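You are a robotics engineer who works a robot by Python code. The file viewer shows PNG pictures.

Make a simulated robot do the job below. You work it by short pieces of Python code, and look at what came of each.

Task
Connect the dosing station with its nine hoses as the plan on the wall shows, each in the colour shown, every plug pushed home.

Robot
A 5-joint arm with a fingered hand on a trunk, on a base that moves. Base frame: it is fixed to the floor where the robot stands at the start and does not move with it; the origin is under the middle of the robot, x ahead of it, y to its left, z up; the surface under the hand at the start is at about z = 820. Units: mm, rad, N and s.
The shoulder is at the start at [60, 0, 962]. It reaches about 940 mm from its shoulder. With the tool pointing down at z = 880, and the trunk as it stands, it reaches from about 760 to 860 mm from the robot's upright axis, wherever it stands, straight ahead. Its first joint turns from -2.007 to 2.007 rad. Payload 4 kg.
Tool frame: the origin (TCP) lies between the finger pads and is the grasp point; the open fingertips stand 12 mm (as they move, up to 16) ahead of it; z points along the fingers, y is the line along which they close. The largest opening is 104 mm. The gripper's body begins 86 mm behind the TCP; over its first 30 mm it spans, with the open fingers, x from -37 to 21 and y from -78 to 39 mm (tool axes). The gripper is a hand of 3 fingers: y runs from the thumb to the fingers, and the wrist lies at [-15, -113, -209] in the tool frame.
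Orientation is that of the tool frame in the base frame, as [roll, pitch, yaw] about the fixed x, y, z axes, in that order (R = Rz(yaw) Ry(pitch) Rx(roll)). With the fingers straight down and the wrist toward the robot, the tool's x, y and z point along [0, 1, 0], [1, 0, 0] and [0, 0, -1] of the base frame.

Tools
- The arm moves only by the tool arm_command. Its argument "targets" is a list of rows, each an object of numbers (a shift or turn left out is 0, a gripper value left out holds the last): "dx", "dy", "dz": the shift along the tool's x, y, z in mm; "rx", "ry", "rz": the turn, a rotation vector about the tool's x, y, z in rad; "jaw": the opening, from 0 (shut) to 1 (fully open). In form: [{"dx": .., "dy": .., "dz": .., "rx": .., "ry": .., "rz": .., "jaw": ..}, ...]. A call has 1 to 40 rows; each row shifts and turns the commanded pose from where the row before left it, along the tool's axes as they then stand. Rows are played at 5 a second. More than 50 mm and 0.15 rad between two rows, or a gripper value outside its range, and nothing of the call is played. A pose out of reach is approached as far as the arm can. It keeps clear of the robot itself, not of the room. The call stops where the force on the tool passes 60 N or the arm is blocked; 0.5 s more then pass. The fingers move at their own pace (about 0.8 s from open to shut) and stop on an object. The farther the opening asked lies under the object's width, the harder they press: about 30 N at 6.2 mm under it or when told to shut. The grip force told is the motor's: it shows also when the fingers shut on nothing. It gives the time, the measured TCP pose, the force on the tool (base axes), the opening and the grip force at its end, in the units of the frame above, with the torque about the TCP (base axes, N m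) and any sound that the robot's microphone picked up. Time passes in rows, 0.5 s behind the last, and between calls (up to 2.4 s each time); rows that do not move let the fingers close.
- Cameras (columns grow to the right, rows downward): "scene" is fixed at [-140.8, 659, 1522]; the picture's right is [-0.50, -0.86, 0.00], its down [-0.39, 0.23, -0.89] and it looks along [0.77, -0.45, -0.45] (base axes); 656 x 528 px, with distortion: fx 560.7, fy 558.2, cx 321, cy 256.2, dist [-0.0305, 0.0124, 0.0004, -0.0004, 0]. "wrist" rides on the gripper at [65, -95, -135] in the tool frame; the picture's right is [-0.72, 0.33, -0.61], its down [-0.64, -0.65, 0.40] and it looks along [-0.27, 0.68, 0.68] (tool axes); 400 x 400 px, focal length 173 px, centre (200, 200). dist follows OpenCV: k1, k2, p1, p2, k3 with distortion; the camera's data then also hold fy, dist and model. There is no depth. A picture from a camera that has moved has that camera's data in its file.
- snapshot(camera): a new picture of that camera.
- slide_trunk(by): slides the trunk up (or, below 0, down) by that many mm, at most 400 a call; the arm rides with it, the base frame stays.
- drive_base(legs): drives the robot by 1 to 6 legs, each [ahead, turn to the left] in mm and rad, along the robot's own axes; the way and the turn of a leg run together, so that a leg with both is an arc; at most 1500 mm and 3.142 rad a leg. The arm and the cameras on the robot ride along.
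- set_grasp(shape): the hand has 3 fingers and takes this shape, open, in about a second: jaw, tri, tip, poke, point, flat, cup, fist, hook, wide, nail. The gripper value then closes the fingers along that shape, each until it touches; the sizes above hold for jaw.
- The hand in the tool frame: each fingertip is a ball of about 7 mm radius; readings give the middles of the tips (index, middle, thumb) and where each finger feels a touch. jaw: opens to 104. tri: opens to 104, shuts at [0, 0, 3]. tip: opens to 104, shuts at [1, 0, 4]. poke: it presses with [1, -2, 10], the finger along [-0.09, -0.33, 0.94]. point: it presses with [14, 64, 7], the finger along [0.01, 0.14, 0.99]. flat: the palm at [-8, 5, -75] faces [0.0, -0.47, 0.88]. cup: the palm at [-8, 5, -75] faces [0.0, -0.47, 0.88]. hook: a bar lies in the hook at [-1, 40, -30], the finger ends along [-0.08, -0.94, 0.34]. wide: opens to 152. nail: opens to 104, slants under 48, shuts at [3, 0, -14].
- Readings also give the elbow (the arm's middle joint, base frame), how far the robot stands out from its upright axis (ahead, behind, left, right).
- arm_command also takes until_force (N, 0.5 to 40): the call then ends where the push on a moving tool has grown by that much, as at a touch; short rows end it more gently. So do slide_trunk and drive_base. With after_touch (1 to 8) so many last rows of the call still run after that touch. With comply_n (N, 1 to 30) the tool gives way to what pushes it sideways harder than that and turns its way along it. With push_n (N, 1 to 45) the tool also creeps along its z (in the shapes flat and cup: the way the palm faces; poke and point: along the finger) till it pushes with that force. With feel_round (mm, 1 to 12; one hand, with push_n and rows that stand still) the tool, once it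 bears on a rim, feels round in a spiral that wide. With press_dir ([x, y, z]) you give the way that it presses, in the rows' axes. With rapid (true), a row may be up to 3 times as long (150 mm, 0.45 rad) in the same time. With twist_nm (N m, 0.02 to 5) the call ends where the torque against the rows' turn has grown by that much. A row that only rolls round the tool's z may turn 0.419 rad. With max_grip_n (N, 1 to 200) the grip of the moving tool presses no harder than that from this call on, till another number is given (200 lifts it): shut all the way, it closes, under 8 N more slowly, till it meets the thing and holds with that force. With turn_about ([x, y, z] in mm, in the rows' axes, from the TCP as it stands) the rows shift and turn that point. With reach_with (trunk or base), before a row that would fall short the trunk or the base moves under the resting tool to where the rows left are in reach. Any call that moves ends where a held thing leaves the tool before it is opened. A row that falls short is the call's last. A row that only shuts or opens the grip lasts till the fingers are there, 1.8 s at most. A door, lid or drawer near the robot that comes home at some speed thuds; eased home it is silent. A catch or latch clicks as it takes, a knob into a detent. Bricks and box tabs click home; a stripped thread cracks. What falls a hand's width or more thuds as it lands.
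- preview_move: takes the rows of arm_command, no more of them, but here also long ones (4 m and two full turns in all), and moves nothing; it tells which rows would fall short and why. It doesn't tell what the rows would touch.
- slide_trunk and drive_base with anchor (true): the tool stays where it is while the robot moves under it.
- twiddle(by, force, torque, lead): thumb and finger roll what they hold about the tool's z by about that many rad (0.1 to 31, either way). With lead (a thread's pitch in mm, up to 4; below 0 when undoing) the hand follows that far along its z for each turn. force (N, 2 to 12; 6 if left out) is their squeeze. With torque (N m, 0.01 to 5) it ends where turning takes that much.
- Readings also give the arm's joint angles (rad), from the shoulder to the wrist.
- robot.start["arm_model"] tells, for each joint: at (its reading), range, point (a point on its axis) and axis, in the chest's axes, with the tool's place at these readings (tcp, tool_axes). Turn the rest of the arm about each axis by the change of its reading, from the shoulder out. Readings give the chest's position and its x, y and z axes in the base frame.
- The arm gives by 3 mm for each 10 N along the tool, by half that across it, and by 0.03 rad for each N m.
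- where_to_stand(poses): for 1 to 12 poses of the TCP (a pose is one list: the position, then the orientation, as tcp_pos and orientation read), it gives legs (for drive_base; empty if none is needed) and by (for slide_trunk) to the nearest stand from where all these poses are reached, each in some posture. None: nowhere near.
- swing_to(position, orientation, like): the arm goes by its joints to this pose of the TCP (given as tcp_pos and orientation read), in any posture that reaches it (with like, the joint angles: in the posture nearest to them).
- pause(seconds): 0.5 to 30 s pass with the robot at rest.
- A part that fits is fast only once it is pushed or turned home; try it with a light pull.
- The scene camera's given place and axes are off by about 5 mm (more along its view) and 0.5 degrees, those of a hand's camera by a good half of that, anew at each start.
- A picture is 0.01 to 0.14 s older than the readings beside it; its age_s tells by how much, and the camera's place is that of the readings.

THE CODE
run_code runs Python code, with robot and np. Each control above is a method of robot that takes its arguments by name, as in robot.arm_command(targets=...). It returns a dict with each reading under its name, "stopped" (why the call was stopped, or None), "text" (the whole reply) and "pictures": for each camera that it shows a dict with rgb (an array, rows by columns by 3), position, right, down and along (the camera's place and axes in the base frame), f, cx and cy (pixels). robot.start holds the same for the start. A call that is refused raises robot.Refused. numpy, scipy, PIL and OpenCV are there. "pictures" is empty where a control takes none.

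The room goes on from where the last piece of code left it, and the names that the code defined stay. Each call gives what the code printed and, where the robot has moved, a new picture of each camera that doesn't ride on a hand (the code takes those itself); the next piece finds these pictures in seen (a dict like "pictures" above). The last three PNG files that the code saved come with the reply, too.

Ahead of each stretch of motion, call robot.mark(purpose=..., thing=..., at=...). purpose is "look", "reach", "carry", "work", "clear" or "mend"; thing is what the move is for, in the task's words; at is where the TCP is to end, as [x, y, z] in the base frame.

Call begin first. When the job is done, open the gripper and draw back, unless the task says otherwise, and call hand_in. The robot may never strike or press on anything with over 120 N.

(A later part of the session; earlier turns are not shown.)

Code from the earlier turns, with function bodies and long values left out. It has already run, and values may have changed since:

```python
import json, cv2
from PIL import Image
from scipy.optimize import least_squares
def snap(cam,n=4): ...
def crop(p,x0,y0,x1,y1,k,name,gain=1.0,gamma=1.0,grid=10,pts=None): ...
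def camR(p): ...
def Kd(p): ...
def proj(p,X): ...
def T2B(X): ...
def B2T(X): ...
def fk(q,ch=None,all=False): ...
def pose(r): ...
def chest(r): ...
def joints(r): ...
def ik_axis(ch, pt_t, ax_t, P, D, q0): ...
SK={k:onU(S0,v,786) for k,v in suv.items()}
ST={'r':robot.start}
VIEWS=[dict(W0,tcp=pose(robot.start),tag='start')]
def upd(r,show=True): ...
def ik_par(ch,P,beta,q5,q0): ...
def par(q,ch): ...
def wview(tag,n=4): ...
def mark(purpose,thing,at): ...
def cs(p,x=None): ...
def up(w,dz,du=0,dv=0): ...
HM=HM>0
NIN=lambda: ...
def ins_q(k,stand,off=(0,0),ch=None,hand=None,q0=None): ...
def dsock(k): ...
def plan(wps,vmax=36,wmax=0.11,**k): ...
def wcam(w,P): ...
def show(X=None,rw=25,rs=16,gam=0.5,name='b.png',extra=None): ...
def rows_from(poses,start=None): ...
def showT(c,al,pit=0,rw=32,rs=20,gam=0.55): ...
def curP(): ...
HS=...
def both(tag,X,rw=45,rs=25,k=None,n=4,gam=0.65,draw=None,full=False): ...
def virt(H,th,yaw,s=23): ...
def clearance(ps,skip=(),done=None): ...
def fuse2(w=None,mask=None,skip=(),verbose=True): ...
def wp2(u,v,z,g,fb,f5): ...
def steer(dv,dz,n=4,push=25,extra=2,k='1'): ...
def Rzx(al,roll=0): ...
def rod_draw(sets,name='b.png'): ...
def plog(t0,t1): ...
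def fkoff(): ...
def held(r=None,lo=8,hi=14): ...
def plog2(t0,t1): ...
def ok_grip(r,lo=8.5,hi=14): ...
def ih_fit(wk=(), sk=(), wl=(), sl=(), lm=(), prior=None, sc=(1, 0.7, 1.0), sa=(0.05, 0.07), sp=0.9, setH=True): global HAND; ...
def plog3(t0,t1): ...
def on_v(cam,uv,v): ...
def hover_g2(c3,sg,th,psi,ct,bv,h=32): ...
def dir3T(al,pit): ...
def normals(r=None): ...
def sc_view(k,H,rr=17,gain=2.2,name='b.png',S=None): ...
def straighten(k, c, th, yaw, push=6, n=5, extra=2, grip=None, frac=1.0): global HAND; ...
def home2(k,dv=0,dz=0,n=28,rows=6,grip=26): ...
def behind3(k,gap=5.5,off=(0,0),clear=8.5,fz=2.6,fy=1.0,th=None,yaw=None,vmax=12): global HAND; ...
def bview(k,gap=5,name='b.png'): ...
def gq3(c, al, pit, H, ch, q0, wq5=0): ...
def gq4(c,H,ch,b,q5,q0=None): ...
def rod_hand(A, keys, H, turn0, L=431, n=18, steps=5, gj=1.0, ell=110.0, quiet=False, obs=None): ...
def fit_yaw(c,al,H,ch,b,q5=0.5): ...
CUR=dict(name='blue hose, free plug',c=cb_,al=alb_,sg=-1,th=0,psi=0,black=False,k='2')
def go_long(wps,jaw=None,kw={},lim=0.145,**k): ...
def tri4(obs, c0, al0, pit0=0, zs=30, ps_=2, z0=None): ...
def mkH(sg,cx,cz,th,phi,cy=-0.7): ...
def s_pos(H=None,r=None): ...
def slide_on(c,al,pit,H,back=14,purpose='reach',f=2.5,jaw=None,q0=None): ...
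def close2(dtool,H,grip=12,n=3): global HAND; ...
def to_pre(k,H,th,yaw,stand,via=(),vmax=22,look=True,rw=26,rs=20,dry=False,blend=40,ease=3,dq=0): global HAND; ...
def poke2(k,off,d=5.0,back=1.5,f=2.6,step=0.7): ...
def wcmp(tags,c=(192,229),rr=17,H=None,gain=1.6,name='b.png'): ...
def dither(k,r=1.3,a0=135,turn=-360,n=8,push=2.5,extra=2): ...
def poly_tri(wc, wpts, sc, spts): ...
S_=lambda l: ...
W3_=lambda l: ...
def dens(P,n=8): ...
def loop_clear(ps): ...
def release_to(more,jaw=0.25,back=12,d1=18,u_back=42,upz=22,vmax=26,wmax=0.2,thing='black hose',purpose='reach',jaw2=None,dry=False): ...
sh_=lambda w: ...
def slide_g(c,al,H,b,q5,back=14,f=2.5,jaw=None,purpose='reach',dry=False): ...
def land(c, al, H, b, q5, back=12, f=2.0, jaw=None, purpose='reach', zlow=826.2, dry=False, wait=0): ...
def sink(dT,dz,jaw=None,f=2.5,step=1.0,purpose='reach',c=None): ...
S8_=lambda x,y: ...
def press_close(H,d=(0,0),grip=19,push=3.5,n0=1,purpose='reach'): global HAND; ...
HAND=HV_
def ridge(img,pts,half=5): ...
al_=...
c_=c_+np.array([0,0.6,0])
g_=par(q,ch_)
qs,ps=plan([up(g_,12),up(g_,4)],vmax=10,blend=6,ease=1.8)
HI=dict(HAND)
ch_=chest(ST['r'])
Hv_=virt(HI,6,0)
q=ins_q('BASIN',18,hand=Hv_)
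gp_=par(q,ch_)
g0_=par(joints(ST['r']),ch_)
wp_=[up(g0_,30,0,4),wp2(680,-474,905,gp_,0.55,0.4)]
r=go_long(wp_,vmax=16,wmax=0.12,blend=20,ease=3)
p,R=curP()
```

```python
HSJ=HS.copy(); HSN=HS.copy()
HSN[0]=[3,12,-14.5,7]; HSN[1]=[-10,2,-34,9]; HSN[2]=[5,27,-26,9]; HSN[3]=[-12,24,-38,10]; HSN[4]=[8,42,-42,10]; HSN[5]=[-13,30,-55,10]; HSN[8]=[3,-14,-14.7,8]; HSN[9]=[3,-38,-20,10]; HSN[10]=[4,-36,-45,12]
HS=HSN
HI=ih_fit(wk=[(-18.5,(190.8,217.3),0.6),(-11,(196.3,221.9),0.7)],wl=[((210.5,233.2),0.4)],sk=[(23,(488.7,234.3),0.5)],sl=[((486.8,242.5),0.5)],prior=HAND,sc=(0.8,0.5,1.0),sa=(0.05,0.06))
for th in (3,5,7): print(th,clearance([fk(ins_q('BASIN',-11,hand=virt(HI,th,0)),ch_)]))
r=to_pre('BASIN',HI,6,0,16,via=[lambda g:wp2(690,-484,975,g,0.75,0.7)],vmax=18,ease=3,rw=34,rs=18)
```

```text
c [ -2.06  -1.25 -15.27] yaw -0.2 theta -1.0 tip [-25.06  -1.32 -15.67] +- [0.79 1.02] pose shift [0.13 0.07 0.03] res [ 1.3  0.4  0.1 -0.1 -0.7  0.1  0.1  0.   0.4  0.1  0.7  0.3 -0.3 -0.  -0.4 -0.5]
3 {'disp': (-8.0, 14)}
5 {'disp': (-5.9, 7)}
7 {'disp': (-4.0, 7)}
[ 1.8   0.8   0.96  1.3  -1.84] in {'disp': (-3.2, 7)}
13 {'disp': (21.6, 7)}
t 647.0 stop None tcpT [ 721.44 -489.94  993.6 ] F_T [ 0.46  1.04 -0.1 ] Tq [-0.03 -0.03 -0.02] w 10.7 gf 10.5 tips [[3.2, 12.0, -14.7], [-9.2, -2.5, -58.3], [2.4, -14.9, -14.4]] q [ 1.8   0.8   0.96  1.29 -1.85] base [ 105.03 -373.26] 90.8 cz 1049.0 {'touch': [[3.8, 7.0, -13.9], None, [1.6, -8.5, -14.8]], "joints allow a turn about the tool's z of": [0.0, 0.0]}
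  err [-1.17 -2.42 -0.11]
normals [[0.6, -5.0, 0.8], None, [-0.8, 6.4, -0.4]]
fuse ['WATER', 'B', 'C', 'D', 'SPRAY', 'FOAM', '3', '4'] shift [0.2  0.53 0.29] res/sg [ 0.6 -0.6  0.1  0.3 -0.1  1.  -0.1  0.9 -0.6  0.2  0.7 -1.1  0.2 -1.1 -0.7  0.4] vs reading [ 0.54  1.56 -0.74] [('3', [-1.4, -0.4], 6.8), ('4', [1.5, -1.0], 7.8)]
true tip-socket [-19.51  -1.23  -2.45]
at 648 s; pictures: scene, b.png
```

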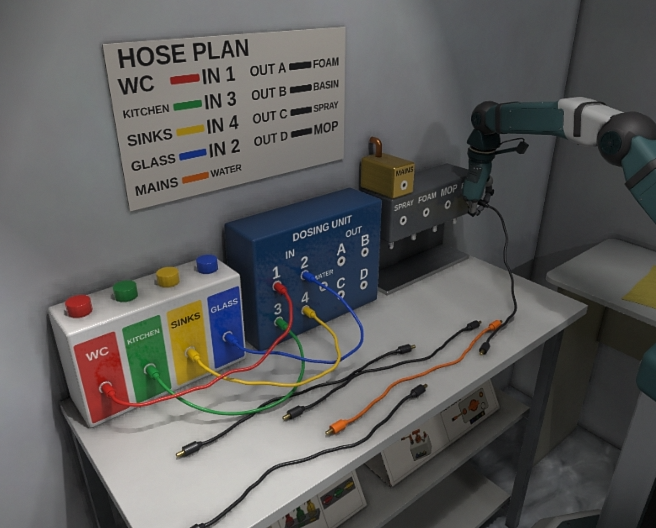

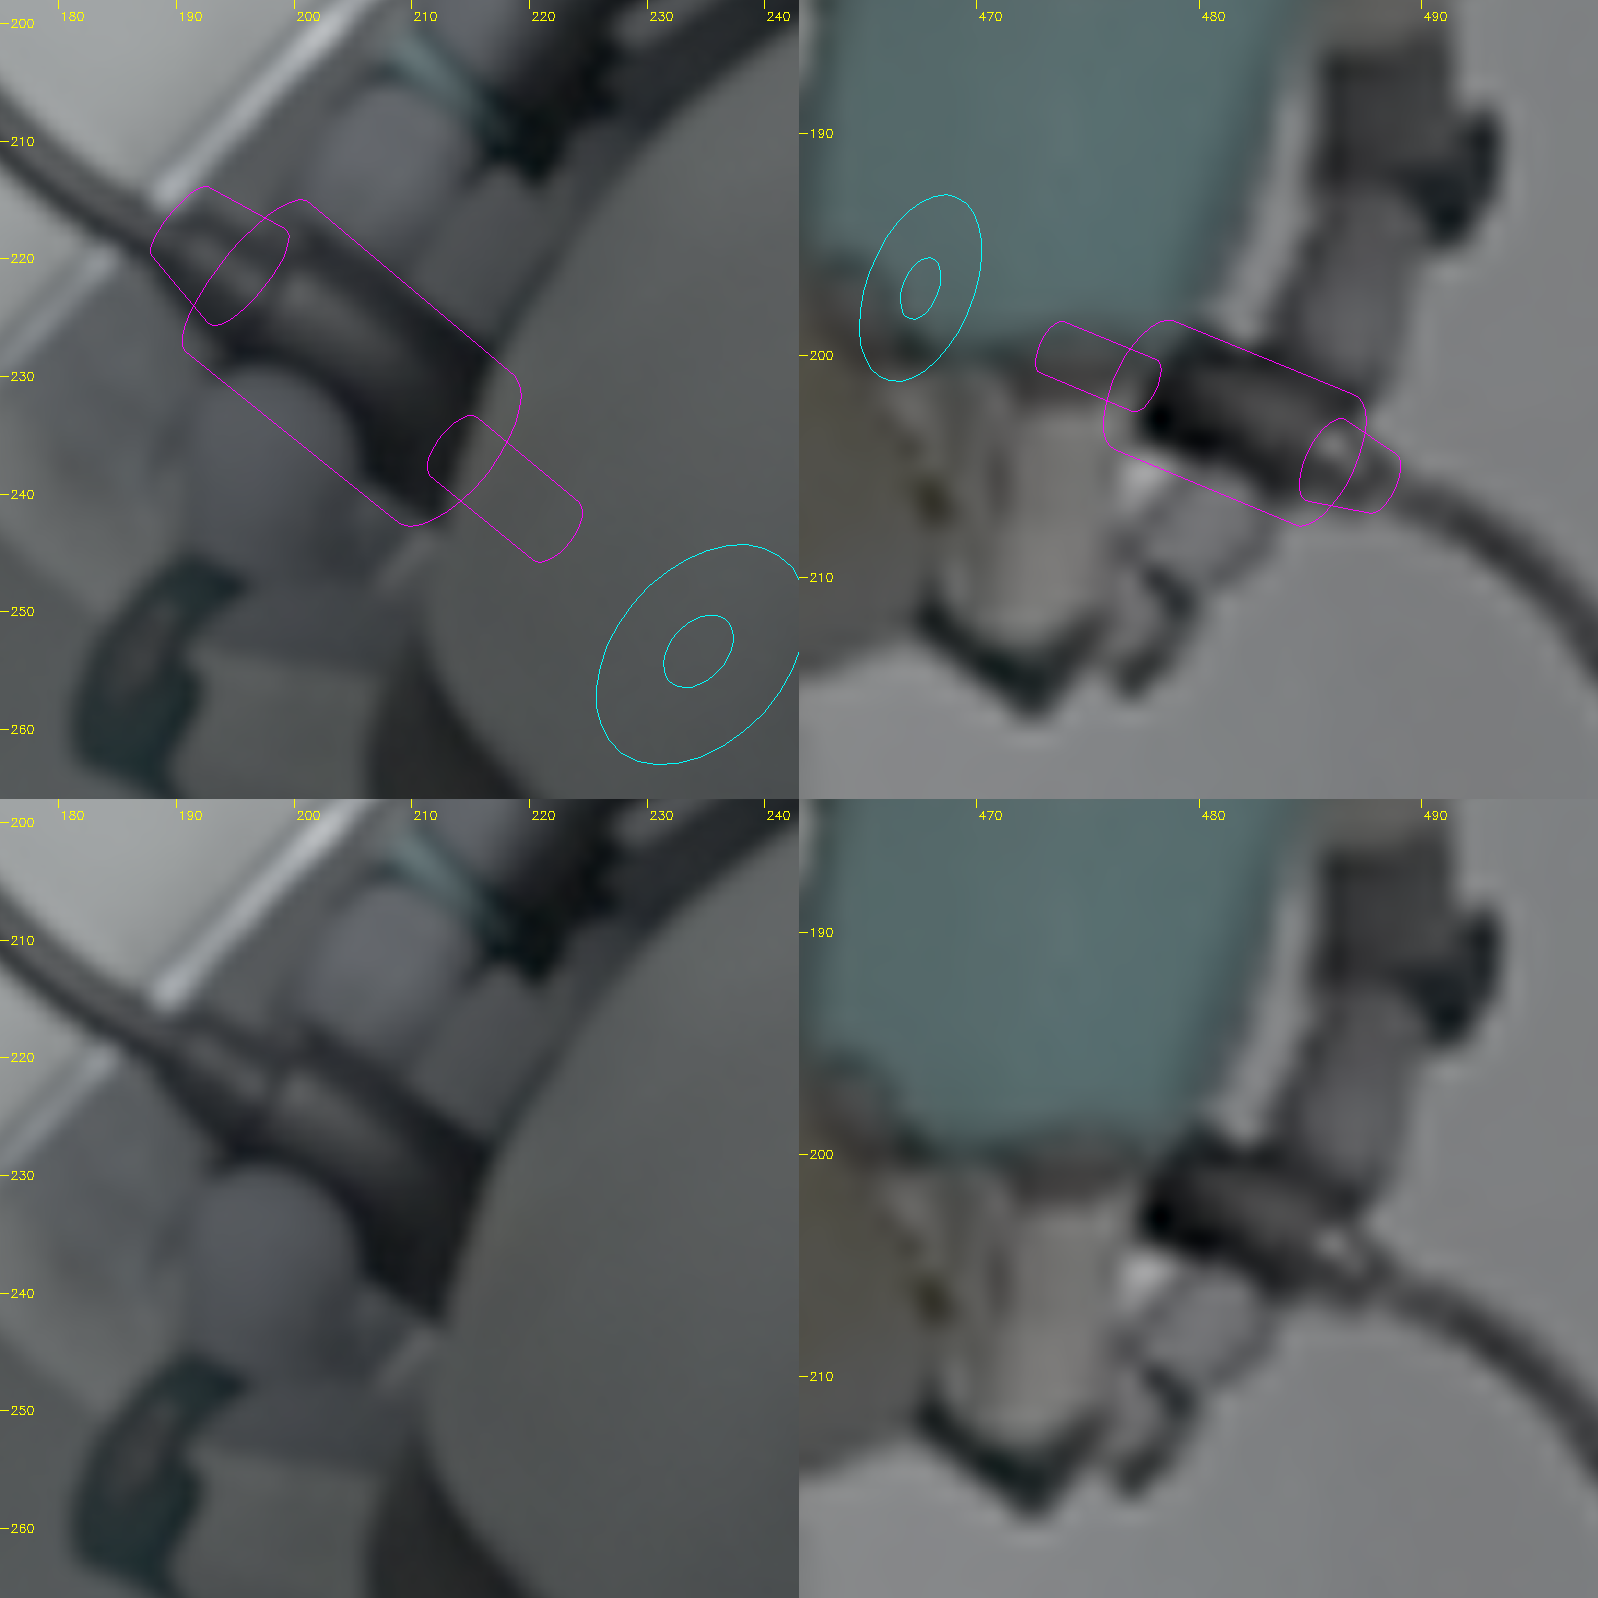

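```python
from scipy.ndimage import map_coordinates, gaussian_filter
def sil(cam,P,A,s,side,rad=7.7):
    X=P+A*s; v=X-cam['position']; n=np.cross(A,v); n/=np.linalg.norm(n); return proj(cam,X+side*rad*n)[0]
def edges(cam,P,A,spec,rng=2.6,pol=1,chan=None):
    g=cam['rgb'].astype(float); g=g.mean(2) if chan is None else g@np.array(chan); out=[]
    for side,s0,s1 in spec:
        for s in np.arange(s0,s1+0.01,2.0):
            e=sil(cam,P,A,s,side); c=proj(cam,P+A*s)[0]; t=sil(cam,P,A,s+1,side)-e; t/=np.linalg.norm(t); n=np.array([-t[1],t[0]]); n*=np.sign(n@(e-c))
            ds=np.arange(-rng-1,rng+1.01,0.1); v=np.mean([map_coordinates(g,(e+ds[:,None]*n+k*t)[:,::-1].T,order=3,mode='nearest') for k in(-0.6,0,0.6)],0)
            gr=pol*np.gradient(v,ds); m=np.abs(ds)<=rng; i=np.argmax(np.where(m,gr,-1e9)); w=np.clip(gr-0.5*gr[i],0,None)*(np.abs(ds-ds[i])<1.3); d=(ds*w).sum()/w.sum(); out.append((side,s,e+d*n,d,gr[i]))
    return out
def ih_edges(wspec,sspec,wk=(),sk=(),lm=(),prior=None,sc=(0.8,0.6,1.0),sa=(0.08,0.08),sp=0.7,pol=1,chan=None,sw=0.45,ss=0.4):
    global HAND
    pr=prior or HAND; sg=np.sign(pr['a'][0]); p0,R=curP(); S=cs(ST['S']); w0=wcam(ST['W'],(p0,R)); H=dict(HAND)
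    def un(x): a=np.array([sg,x[3],x[4]]); return x[:3],a/np.linalg.norm(a),T2B(x[5:8])
    x0=np.r_[pr['c'],pr['a'][1]/abs(pr['a'][0]),pr['a'][2]/abs(pr['a'][0]),0,0,0,0,0]; x=x0.copy()
    def dist(cam,P,A,side,uv,rad):
        e0,e1=sil(cam,P,A,-10,side,rad),sil(cam,P,A,10,side,rad); d=(e1-e0)/np.linalg.norm(e1-e0); w=uv-e0; return d[0]*w[1]-d[1]*w[0]
    for it in range(2):
        c,a,dp=un(x); Ew=edges(w0,p0+R@c,R@a,wspec,pol=pol,chan=chan); Es=edges(S,p0+dp+R@c,R@a,sspec,rng=1.8,pol=pol,chan=chan)
        def f(x):
            c,a,dp=un(x); o=[(x[:3]-x0[:3])/np.array(sc),(x[3:5]-x0[3:5])/np.array(sa),x[5:8]/sp,x[8:]/0.4]
            o+=[[dist(w0,p0+R@c,R@a,sd,uv,7.7+x[8])/sw for sd,s,uv,_,_ in Ew]]+[[dist(S,p0+dp+R@c,R@a,sd,uv,7.7+x[9])/ss for sd,s,uv,_,_ in Es]]
            o+=[(proj(w0,p0+R@(c+s*a))[0]-uv)/g for s,uv,g in wk]+[(proj(S,p0+dp+R@(c+s*a))[0]-uv)/g for s,uv,g in sk]
            o+=[(proj(w0,T2B(SK[k])+NIN()*du-dp)[0]-uv)/g for k,du,uv,g in lm]
            return np.concatenate(o)
        s_=least_squares(f,x,loss='soft_l1'); x=s_.x
    c,a,dp=un(x); C=np.linalg.inv(s_.jac.T@s_.jac); Jt=np.zeros((2,10)); Jt[0,1]=Jt[1,2]=1; Jt[0,3]=Jt[1,4]=23
    print('c',c.round(2),'yaw',round(np.degrees(np.arcsin(a[1])),1),'theta',round(np.degrees(np.arcsin(a[2])),1),'tip',(c+23*a).round(2),'+-',np.sqrt(np.diag(Jt@C@Jt.T)).round(2),'shift',x[5:].round(2),'res',s_.fun.round(1))
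    HAND=dict(c=c,a=a); ST['W']['P']=(p0+dp,R)
    def ex(o,cam,x0_,y0_,kk):
        if CUR.get('k'): dsock(CUR['k'])(o,cam,x0_,y0_,kk)
        for e in (Ew if cam['rgb'].shape[0]==400 else Es): cv2.circle(o,tuple(((e[2]-[x0_,y0_])*kk).round().astype(int)),3,(0,255,0) if e[0]>0 else (255,128,0),-1)
    p,R=curP(); show(p+R@(c+4*a),rw=26,rs=14,gam=0.45,extra=ex)
    if CUR.get('k'): print('true tip-socket',B2T(p+R@(c+23*a))-SK[CUR['k']])
    return dict(HAND)
both('pre BASIN',T2B(SK['BASIN']),n=20); fuse2(); p,R=curP(); w0_=wcam(ST['W'],(p,R))
print([ (sd,sil(w0_,p+R@HAND['c'],R@HAND['a'],0,sd).round(1),sil(cs(ST['S']),p+R@HAND['c'],R@HAND['a'],0,sd).round(1)) for sd in (1,-1)])
```

```text
fuse ['WATER', 'B', 'C', 'D', 'SPRAY', 'FOAM', '3', '4'] shift [0.25 0.58 0.28] res/sg [ 0.6 -0.4 -0.1  0.3  0.   0.7  0.   1.  -0.5  0.2  0.7 -1.1  0.3 -1.1 -0.8  0.3] vs reading [ 0.59  1.61 -0.75] [('3', [-0.2, -1.0], 6.7), ('4', [1.9, -1.2], 7.9)]
[(1, array([209.8, 222.7]), array([480.3, 205.8])), (-1, array([200., 235.]), array([482.8, 200.2]))]
at 654 s; pictures: b.png
```

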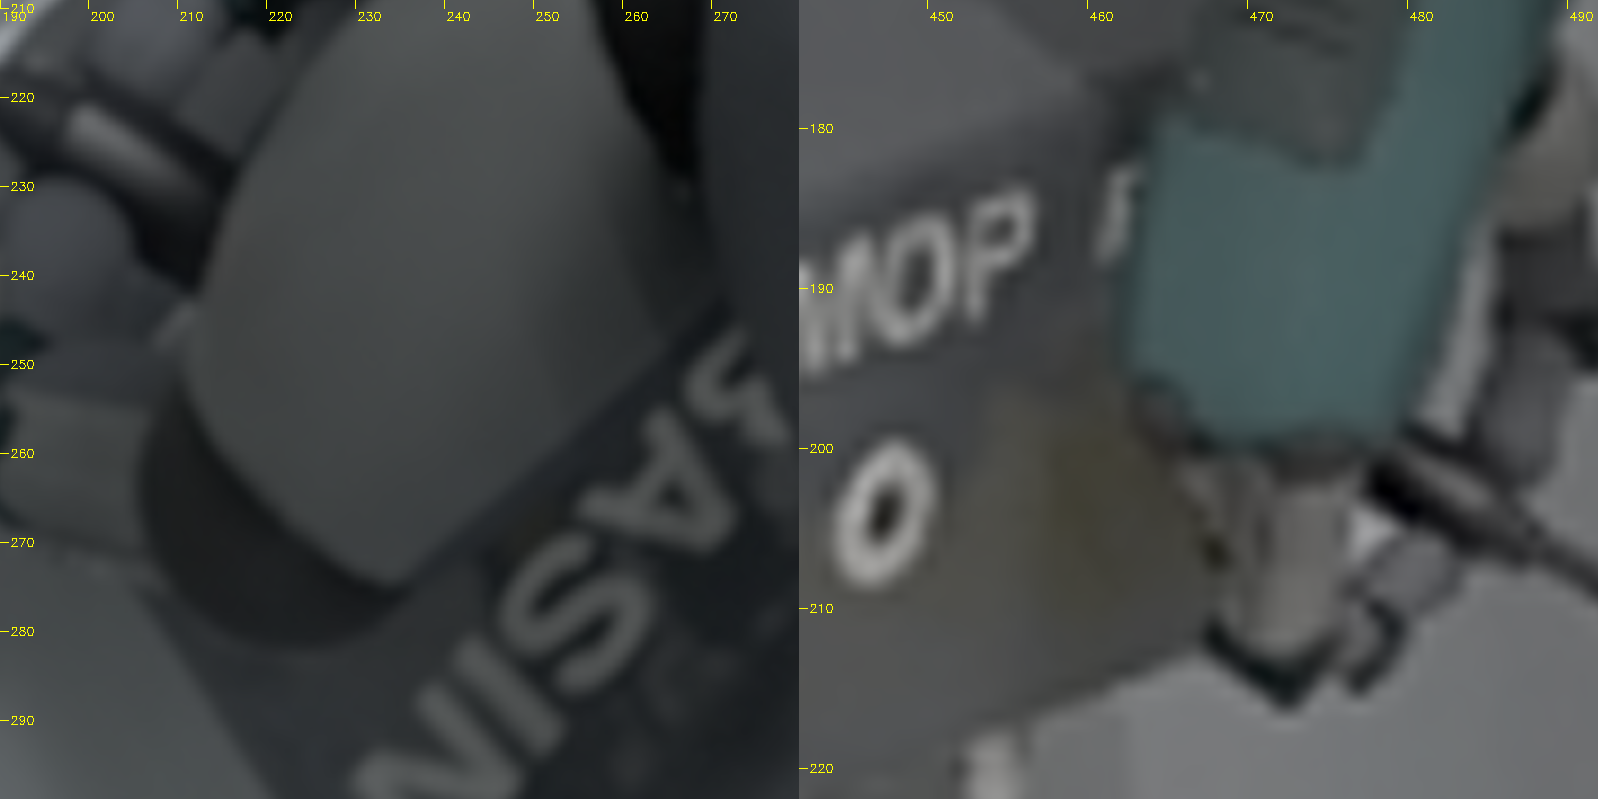

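```python
H0_=dict(HAND)
Ha_=ih_edges([(1,-8,6),(-1,3,9)],[(1,2,8),(-1,2,6)],prior=H0_,sa=(0.1,0.2))
both('pre BASIN',T2B(SK['BASIN']),n=3); fuse2(verbose=False)
Hb_=ih_edges([(1,-8,6),(-1,3,9)],[(1,2,8),(-1,2,6)],prior=Ha_,sa=(0.1,0.2))
```

```text
c [ -1.96  -1.51 -16.28] yaw -2.0 theta -10.5 tip [-24.56  -2.33 -20.47] +- [1.69 2.31] shift [-0.09 -0.3   0.7  -0.15  0.06] res [ 0.1 -0.4 -1.  -0.3 -0.8 -0.1 -0.4  1.  -0.4  0.2  0.6  0.  -0.1 -0.5  0.2 -0.   0.  -0.1 -4.2 -0.   0.6  0.3  0.3  0.1 -0.1  0.1  0.2  0.3  0.3]
true tip-socket [-20.54   0.65   2.57]
c [ -1.87  -1.71 -16.61] yaw -3.2 theta -18.6 tip [-23.63  -3.   -23.95] +- [1.6  2.33] shift [-0.07 -0.18  0.31 -0.05  0.  ] res [ 0.1 -0.3 -0.3 -0.2 -0.8 -0.1 -0.3  0.4 -0.1  0.   0.2  0.2  0.6 -0.5 -0.3  0.   0.1 -0.2 -2.5  0.1  0.6  0.2  0.1 -0.1 -0.   0.3  0.1  0.2  0.2]
true tip-socket [-21.79   2.34   5.22]
at 657 s; pictures: b.png
```

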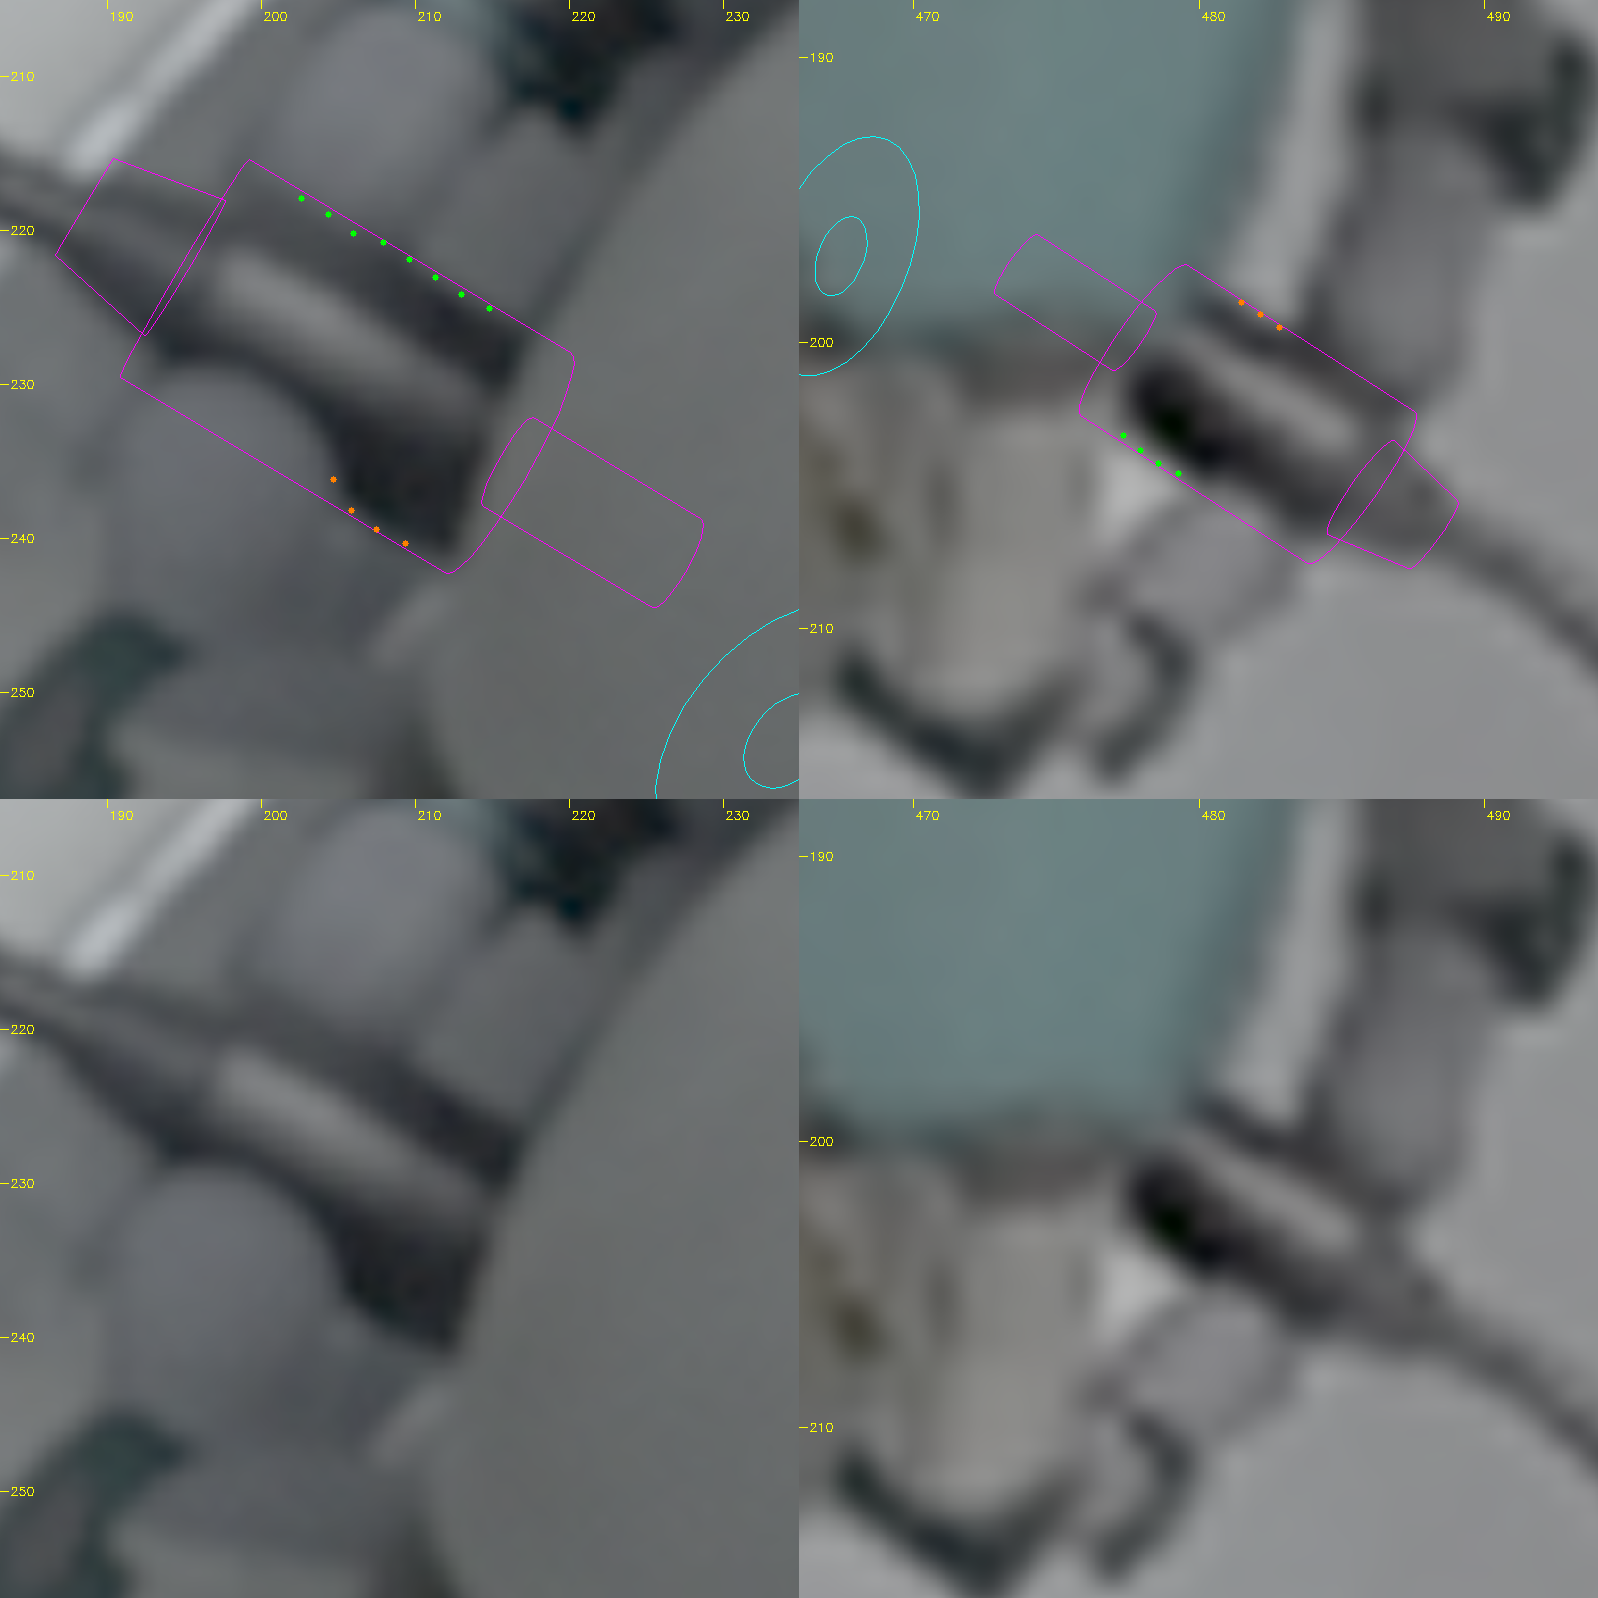

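```python
def quick_theta(prior,wspec=[(1,-8,6),(-1,5,9)],n=2,pin=None,verbose=True):
    # wrist picture only: the plug hinges about the pinch
    w=wview('q',n); ST['W']=w; P=pose(ST['r']); cam=wcam(w,P); p0,R=P; sg=np.sign(prior['a'][0]); sp=prior.get('sp',-5.0)
    pin0=prior['c']+sp*prior['a']; th0=np.arcsin(prior['a'][2]); ph0=np.arcsin(prior['a'][1])
    def un(x): a=np.array([sg*np.cos(x[0])*np.cos(x[1]),np.sin(x[1]),np.sin(x[0])*np.cos(x[1])]); return pin0+[0,x[2],x[3]]-sp*a,a
    def dist(P_,A,side,uv,rad):
        e0,e1=sil(cam,P_,A,-10,side,rad),sil(cam,P_,A,10,side,rad); d=(e1-e0)/np.linalg.norm(e1-e0); w_=uv-e0; return d[0]*w_[1]-d[1]*w_[0]
    x=np.array([th0,ph0,0,0,0])
    for it in range(3):
        c,a=un(x); E=edges(cam,p0+R@c,R@a,wspec)
        def f(x):
            c,a=un(x); return np.r_[(x[0]-th0)/0.3,(x[1]-np.radians(prior.get('ph',-1.0)))/0.025,x[2]/0.3,x[3]/0.6,x[4]/0.25,[dist(p0+R@c,R@a,sd,uv,7.55+x[4])/0.3 for sd,s,uv,_,_ in E]]
        s_=least_squares(f,x,loss='soft_l1'); x=s_.x
    c,a=un(x); H=dict(prior,c=c,a=a)
    if verbose: print('theta',round(np.degrees(x[0]),1),'phi',round(np.degrees(x[1]),1),'pinch',(c+sp*a).round(1),'tip',(c+23*a).round(1),'rms',round(float(np.sqrt(np.mean(s_.fun[5:]**2))),1))
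    return H
Hq_=dict(Hb_,sp=-5.0); Hq_=quick_theta(Hq_)
for g in (18,18,18):
    r=upd(robot.arm_command(targets=[dict(jaw=0.0)]+[{}]*3,max_grip_n=g),show=False); print(r['t'],r['width'],r['gripper_force'],r['fingertips'][0],r['fingertips'][2]); normals(); Hq_=quick_theta(Hq_)
HAND=dict(Hq_); ST['S']=snap('scene',2); p,R=curP(); show(p+R@(HAND['c']+4*HAND['a']),rw=26,rs=14,gam=0.45)
```

```text
theta -18.8 phi -1.1 pinch [  2.9  -1.5 -14.9] tip [-23.7  -2.  -23.9] rms 0.4
661.7 8.6 17.7 [11.4, 9.3, -15.2] [-0.9, -13.0, -14.8]
normals [[-0.6, -4.7, -0.2], None, [3.0, 3.6, -0.7]]
theta -6.0 phi -1.0 pinch [  2.9  -1.2 -19. ] tip [-25.   -1.7 -21.9] rms 6.8
663.9 9.5 18.1 [3.1, 10.6, -14.0] [5.3, -15.8, -14.5]
normals [[0.8, -4.0, 0.1], None, [-1.1, 5.6, 0.3]]
theta -12.5 phi -1.1 pinch [  2.9  -1.5 -14.9] tip [-24.5  -2.1 -20.9] rms 0.6
664.7 9.5 18.2 [3.1, 10.6, -14.0] [5.3, -15.8, -14.5]
normals [[0.5, -3.8, 0.0], None, [-1.6, 5.1, 0.2]]
theta -13.7 phi -1.1 pinch [  2.9  -1.6 -14.7] tip [-24.3  -2.1 -21.3] rms 0.4
at 665 s; pictures: scene, b.png
```

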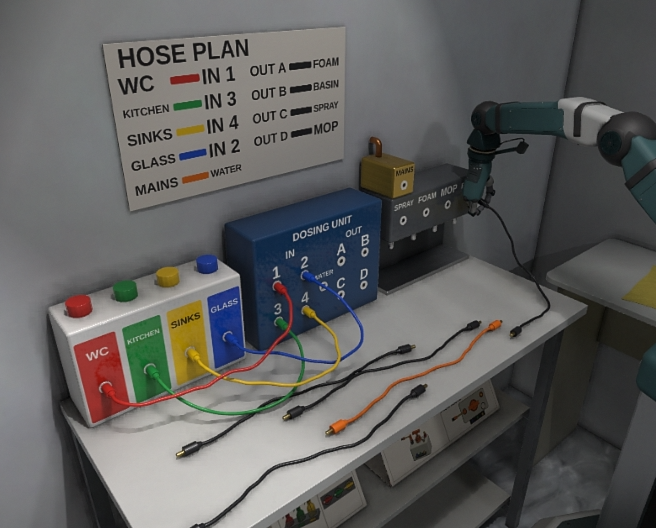

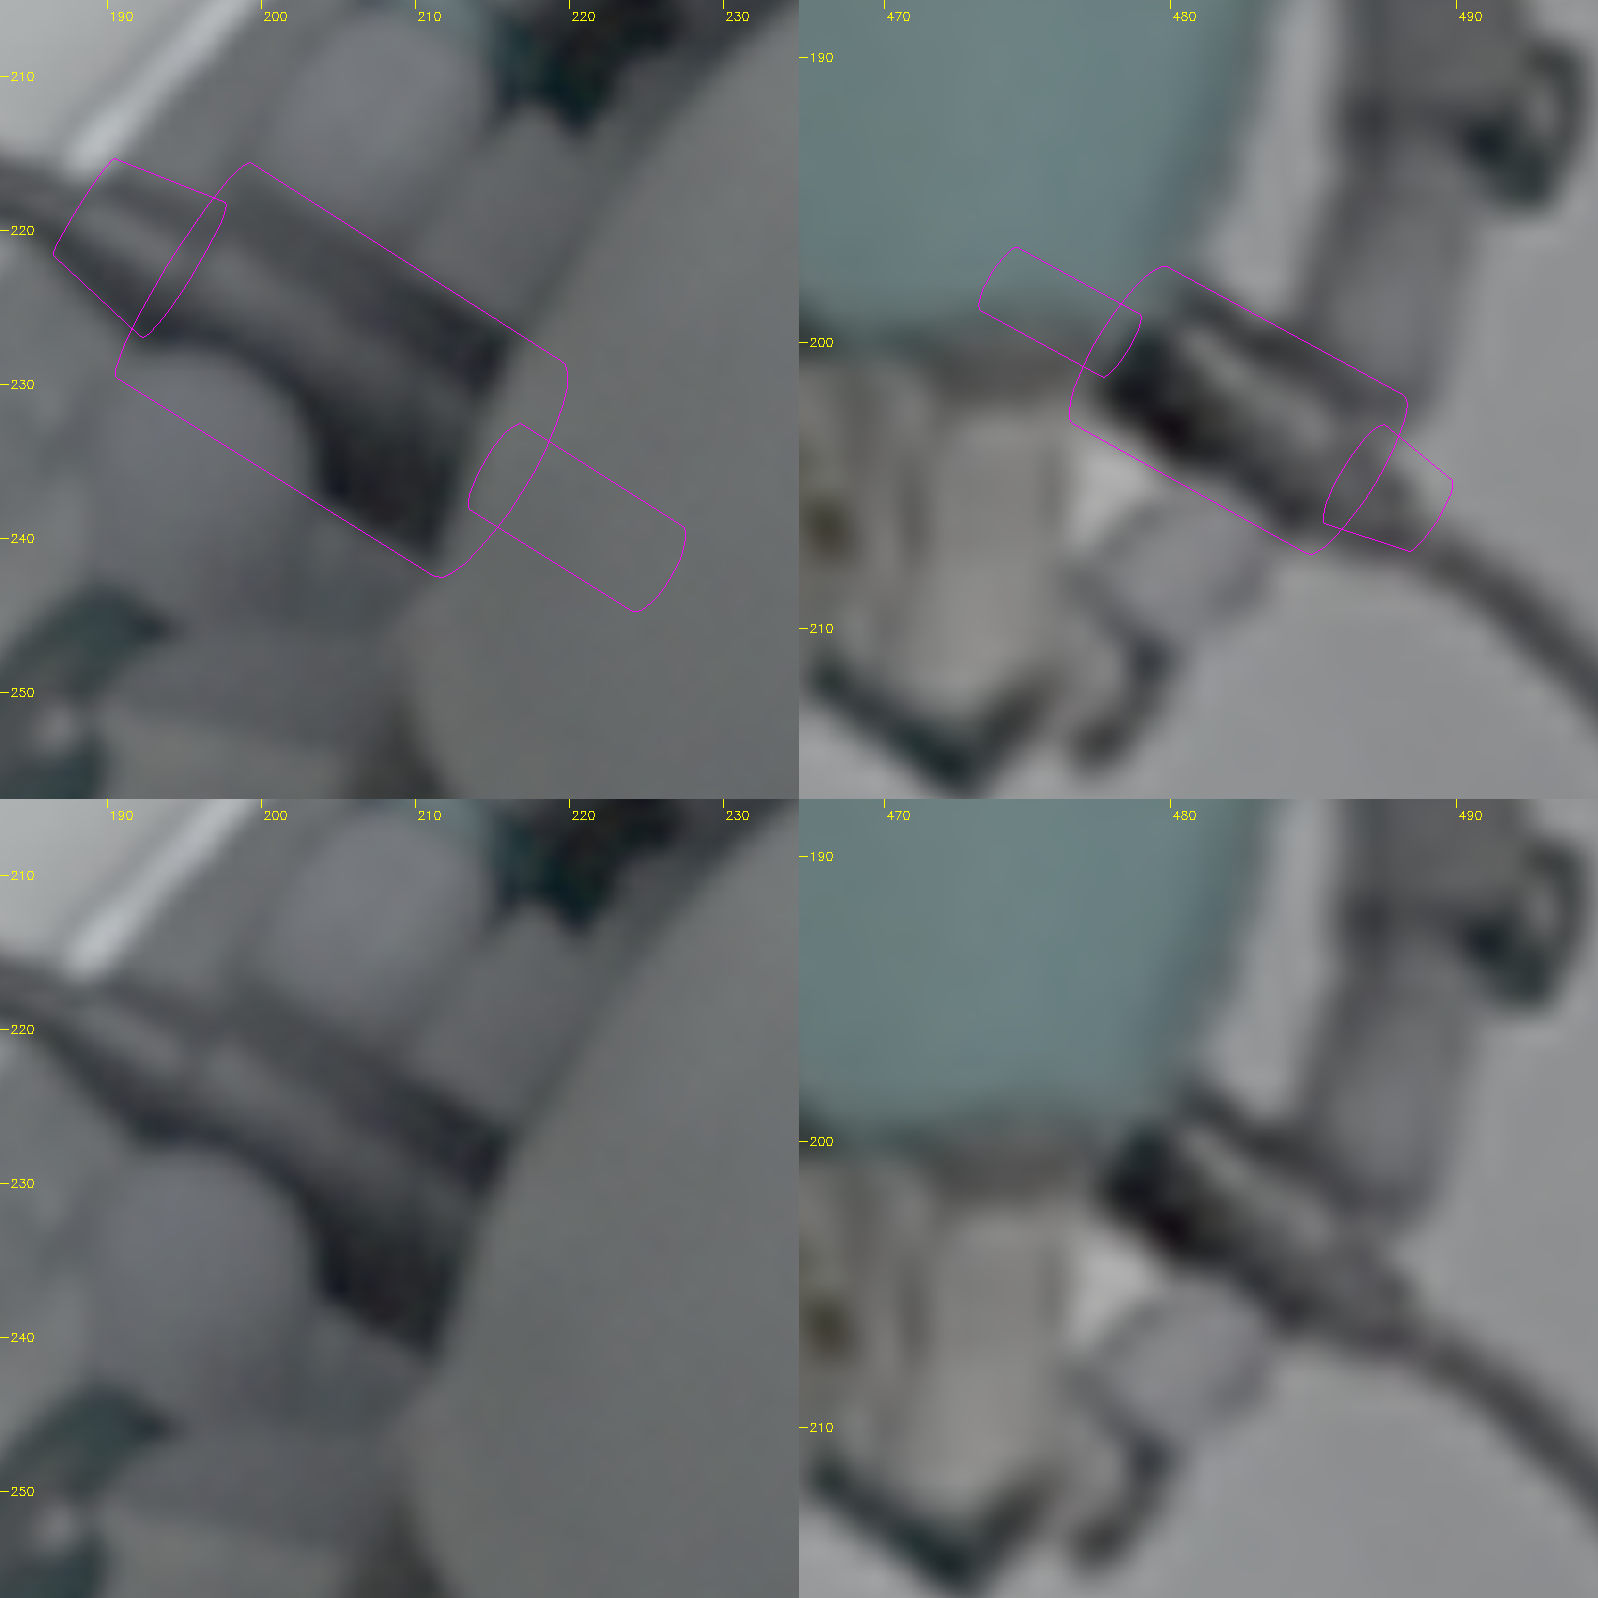

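```python
r=upd(robot.arm_command(targets=[{}],max_grip_n=10))
v=[v for v in VIEWS if v['tag']=='fell'][0]; cam=wcam(v,v['P'])
def px2U(cam,uv,u):
    K,d=Kd(cam); n=cv2.undistortPoints(np.array(uv,float).reshape(-1,1,2),K,d).reshape(-1,2); D=B2T(np.c_[n,np.ones(len(n))]@camR(cam).T); o=B2T(np.array(cam['position']))
    return o+D*((u-o[0])/D[:,0])[:,None]
a=crop(cam,180,40,370,110,8,None,gamma=0.7,grid=10)
for z,col in ((962,(255,0,0)),):
    P=proj(cam,T2B(np.array([[765.8,-200,z],[764.6,-520,z]]))); cv2.polylines(a,[((P-[180,40])*8).round().astype(np.int32)],False,col,1)
s=cs(ST['S']); b=crop(s,378,200,482,252,14,None,gamma=0.7,grid=10); P=proj(s,T2B(np.array([[765.8,-200,962],[764.6,-520,962]]))); cv2.polylines(b,[((P-[378,200])*14).round().astype(np.int32)],False,(255,0,0),1)
w_=min(a.shape[1],b.shape[1]); Image.fromarray(np.vstack([a[:,:w_],b[:,:w_]])).save('a.png')
```

```text
t 665.4 stop None tcpT [ 721.23 -490.01  993.7 ] F_T [-0.87  0.94  0.8 ] Tq [-0.   -0.03 -0.03] w 9.4 gf 11.1 tips [[4.3, 10.3, -14.3], [-9.2, -2.5, -58.3], [3.8, -14.8, -14.1]] q [ 1.8   0.8   0.97  1.29 -1.85] base [ 105.03 -373.26] 90.8 cz 1049.0 {'mean force': [0.17, -0.02, -0.1], 'touch': [[4.2, 7.4, -14.0], None, [4.1, -10.6, -13.8]], "joints allow a turn about the tool's z of": [0.0, 0.0]}
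at 665 s; pictures: scene, a.png
```

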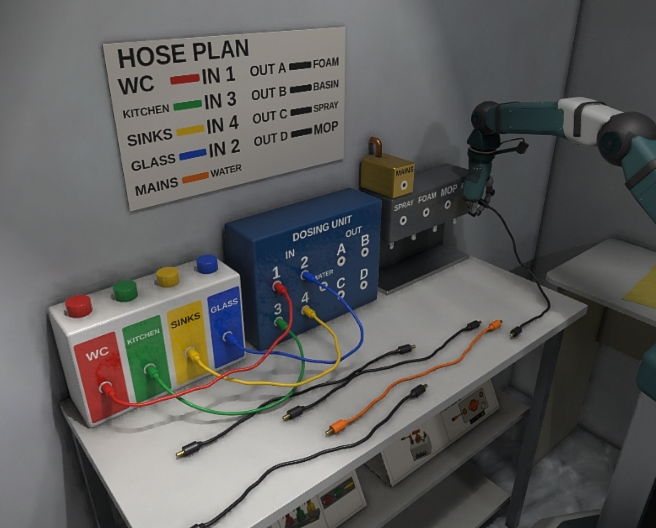

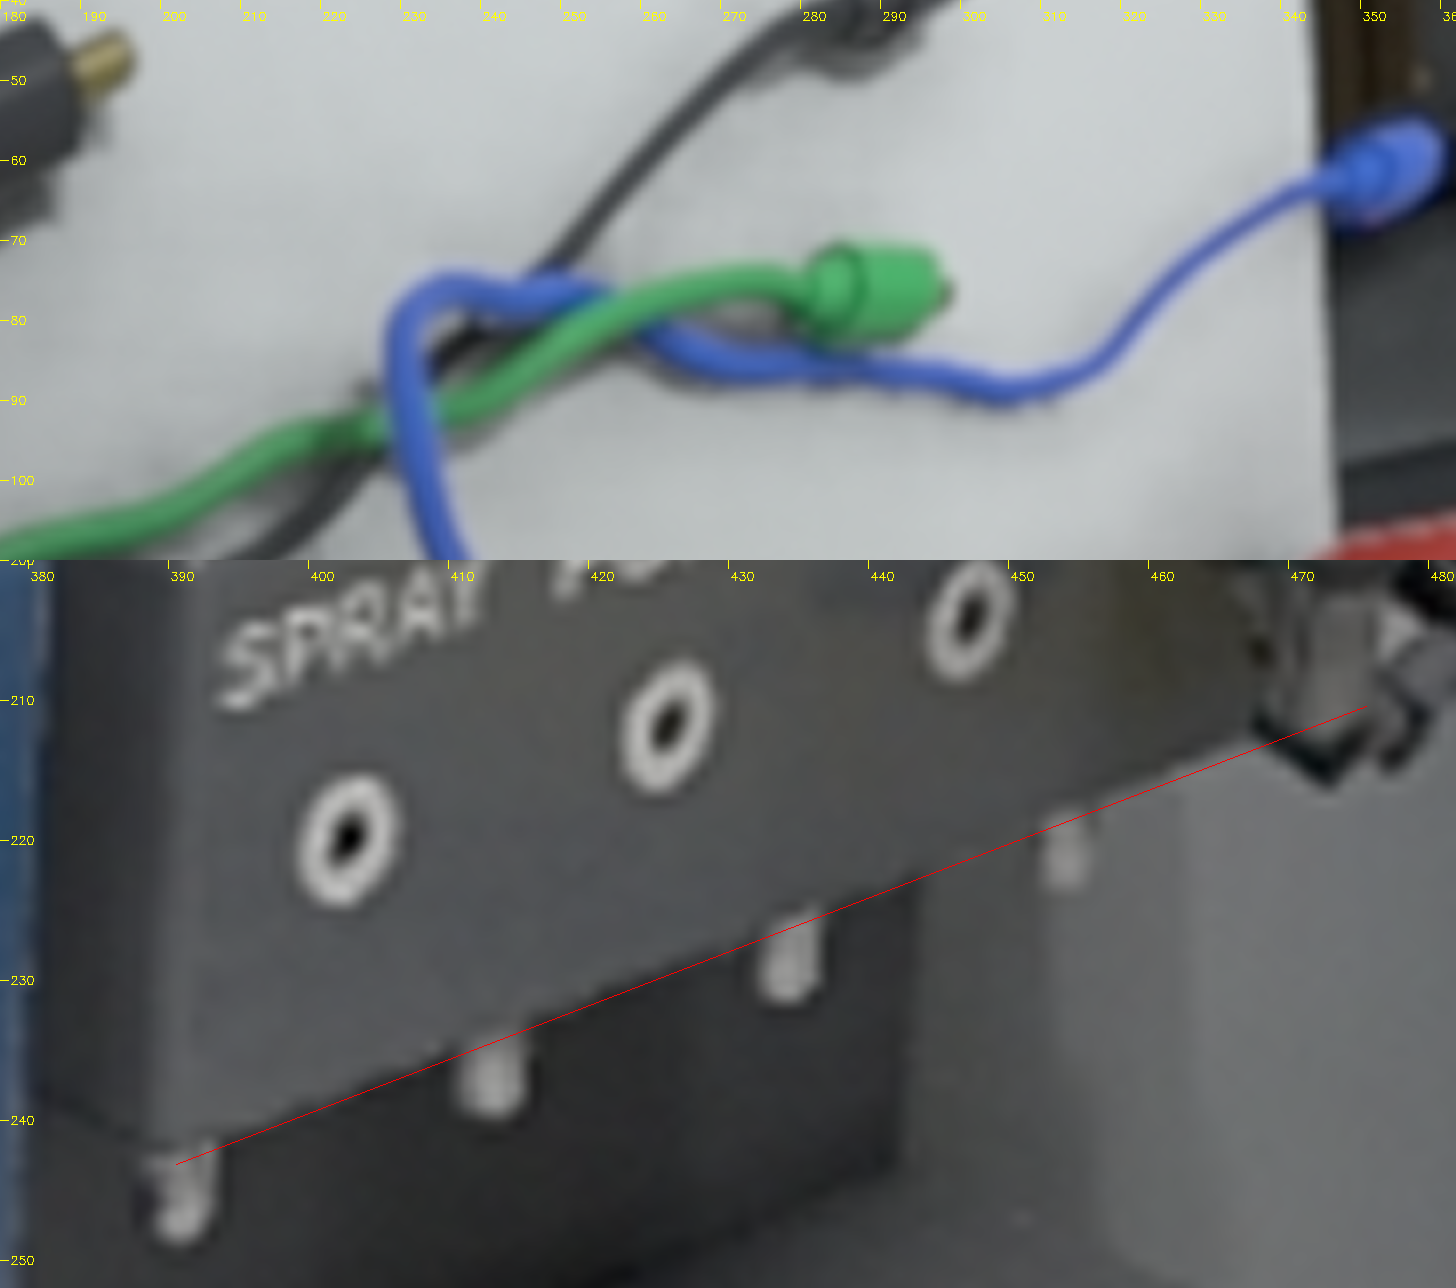

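```python
PIN_=np.array([3.6,-1.6,-14.8]); SP_=-5.8
def Hn(th,ph=-1,pin=None,sp=None,sg=-1):
    a=mkH(sg,0,0,th,ph)['a']; sp=SP_ if sp is None else sp; return dict(c=(PIN_ if pin is None else pin)-sp*a,a=a,sp=sp)
ch_=chest(ST['r']); o_=fkoff()
def tip_pose(T,H,lean,q0):
    Hv=virt(H,lean,-1); q,e=ik_axis(ch_,Hv['c']+23*Hv['a'],Hv['a'],T2B(np.array(T)-o_),NIN(),q0); assert e<0.05; return q
q0_=joints(ST['r']); T_=np.array([772,-458,958.8])
qa=tip_pose(T_+[-22,0,-2],Hn(-19),20,q0_); qb=tip_pose(T_+[0,0,-5],Hn(-19),20,qa)
qs,ps=plan([par(qa,ch_),par(qb,ch_)],vmax=14,blend=10,ease=2)
q=qb
for th,dv in ((-19,0),(-12,0.5),(-5,1),(2,1.5),(8,2),(13,2.5),(16,3),(16,3)):
    q=tip_pose(T_+[0,dv,0],Hn(th),20,q); ps.append(fk(q,ch_))
print(len(ps),clearance(ps),[B2T(p).round(0).tolist() for p,R in ps[-9:]])
mark('mend','straighten the plug in the fingers',ps[-1][0]); r=upd(robot.arm_command(targets=rows_from(ps),until_force=7)); normals()
both('hinge',pose(r)[0],n=3); fuse2(); HAND=Hn(14); Hq_=quick_theta(HAND); HAND=dict(Hq_); p,R=curP(); print('tip',B2T(p+R@(HAND['c']+23*HAND['a']))); show(p+R@(HAND['c']+4*HAND['a']),rw=30,rs=16,gam=0.45)
```

```text
16 {'disp': (-0.0, 1)} [[759.0, -476.0, 928.0], [759.0, -476.0, 933.0], [757.0, -473.0, 935.0], [755.0, -471.0, 938.0], [754.0, -468.0, 940.0], [753.0, -466.0, 942.0], [753.0, -464.0, 944.0], [753.0, -462.0, 945.0], [753.0, -462.0, 945.0]]
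t 670.6 stop None tcpT [ 753.06 -461.54  945.  ] F_T [-0.91 -0.67 -3.3 ] Tq [-0.05  0.05 -0.04] w 7.6 gf 9.8 tips [[3.2, 9.0, -13.8], [-9.2, -2.5, -58.3], [1.8, -12.1, -15.1]] q [ 1.75  0.75  1.2   0.92 -1.97] base [ 105.03 -373.26] 90.8 cz 1049.0 {'touch': [[1.3, 4.9, -10.7], None, [2.8, -9.0, -12.3]], "joints allow a turn about the tool's z of": [0.0, 0.0]}
normals [[-1.9, -4.1, 3.1], None, [1.0, 3.1, 2.8]]
fuse ['C', 'D', 'FOAM', 'BASIN'] shift [ 0.55  1.23 -0.32] res/sg [-0.6  0.4  0.5  0.3  0.  -0.3  0.3 -0.1] vs reading [ 1.01  0.93 -0.73] []
theta 15.0 phi -0.9 pinch [  3.6  -1.4 -16.2] tip [-24.2  -1.9  -8.7] rms 1.5
tip [ 772.91 -451.85  958.36]
at 673 s; pictures: scene, b.png
```

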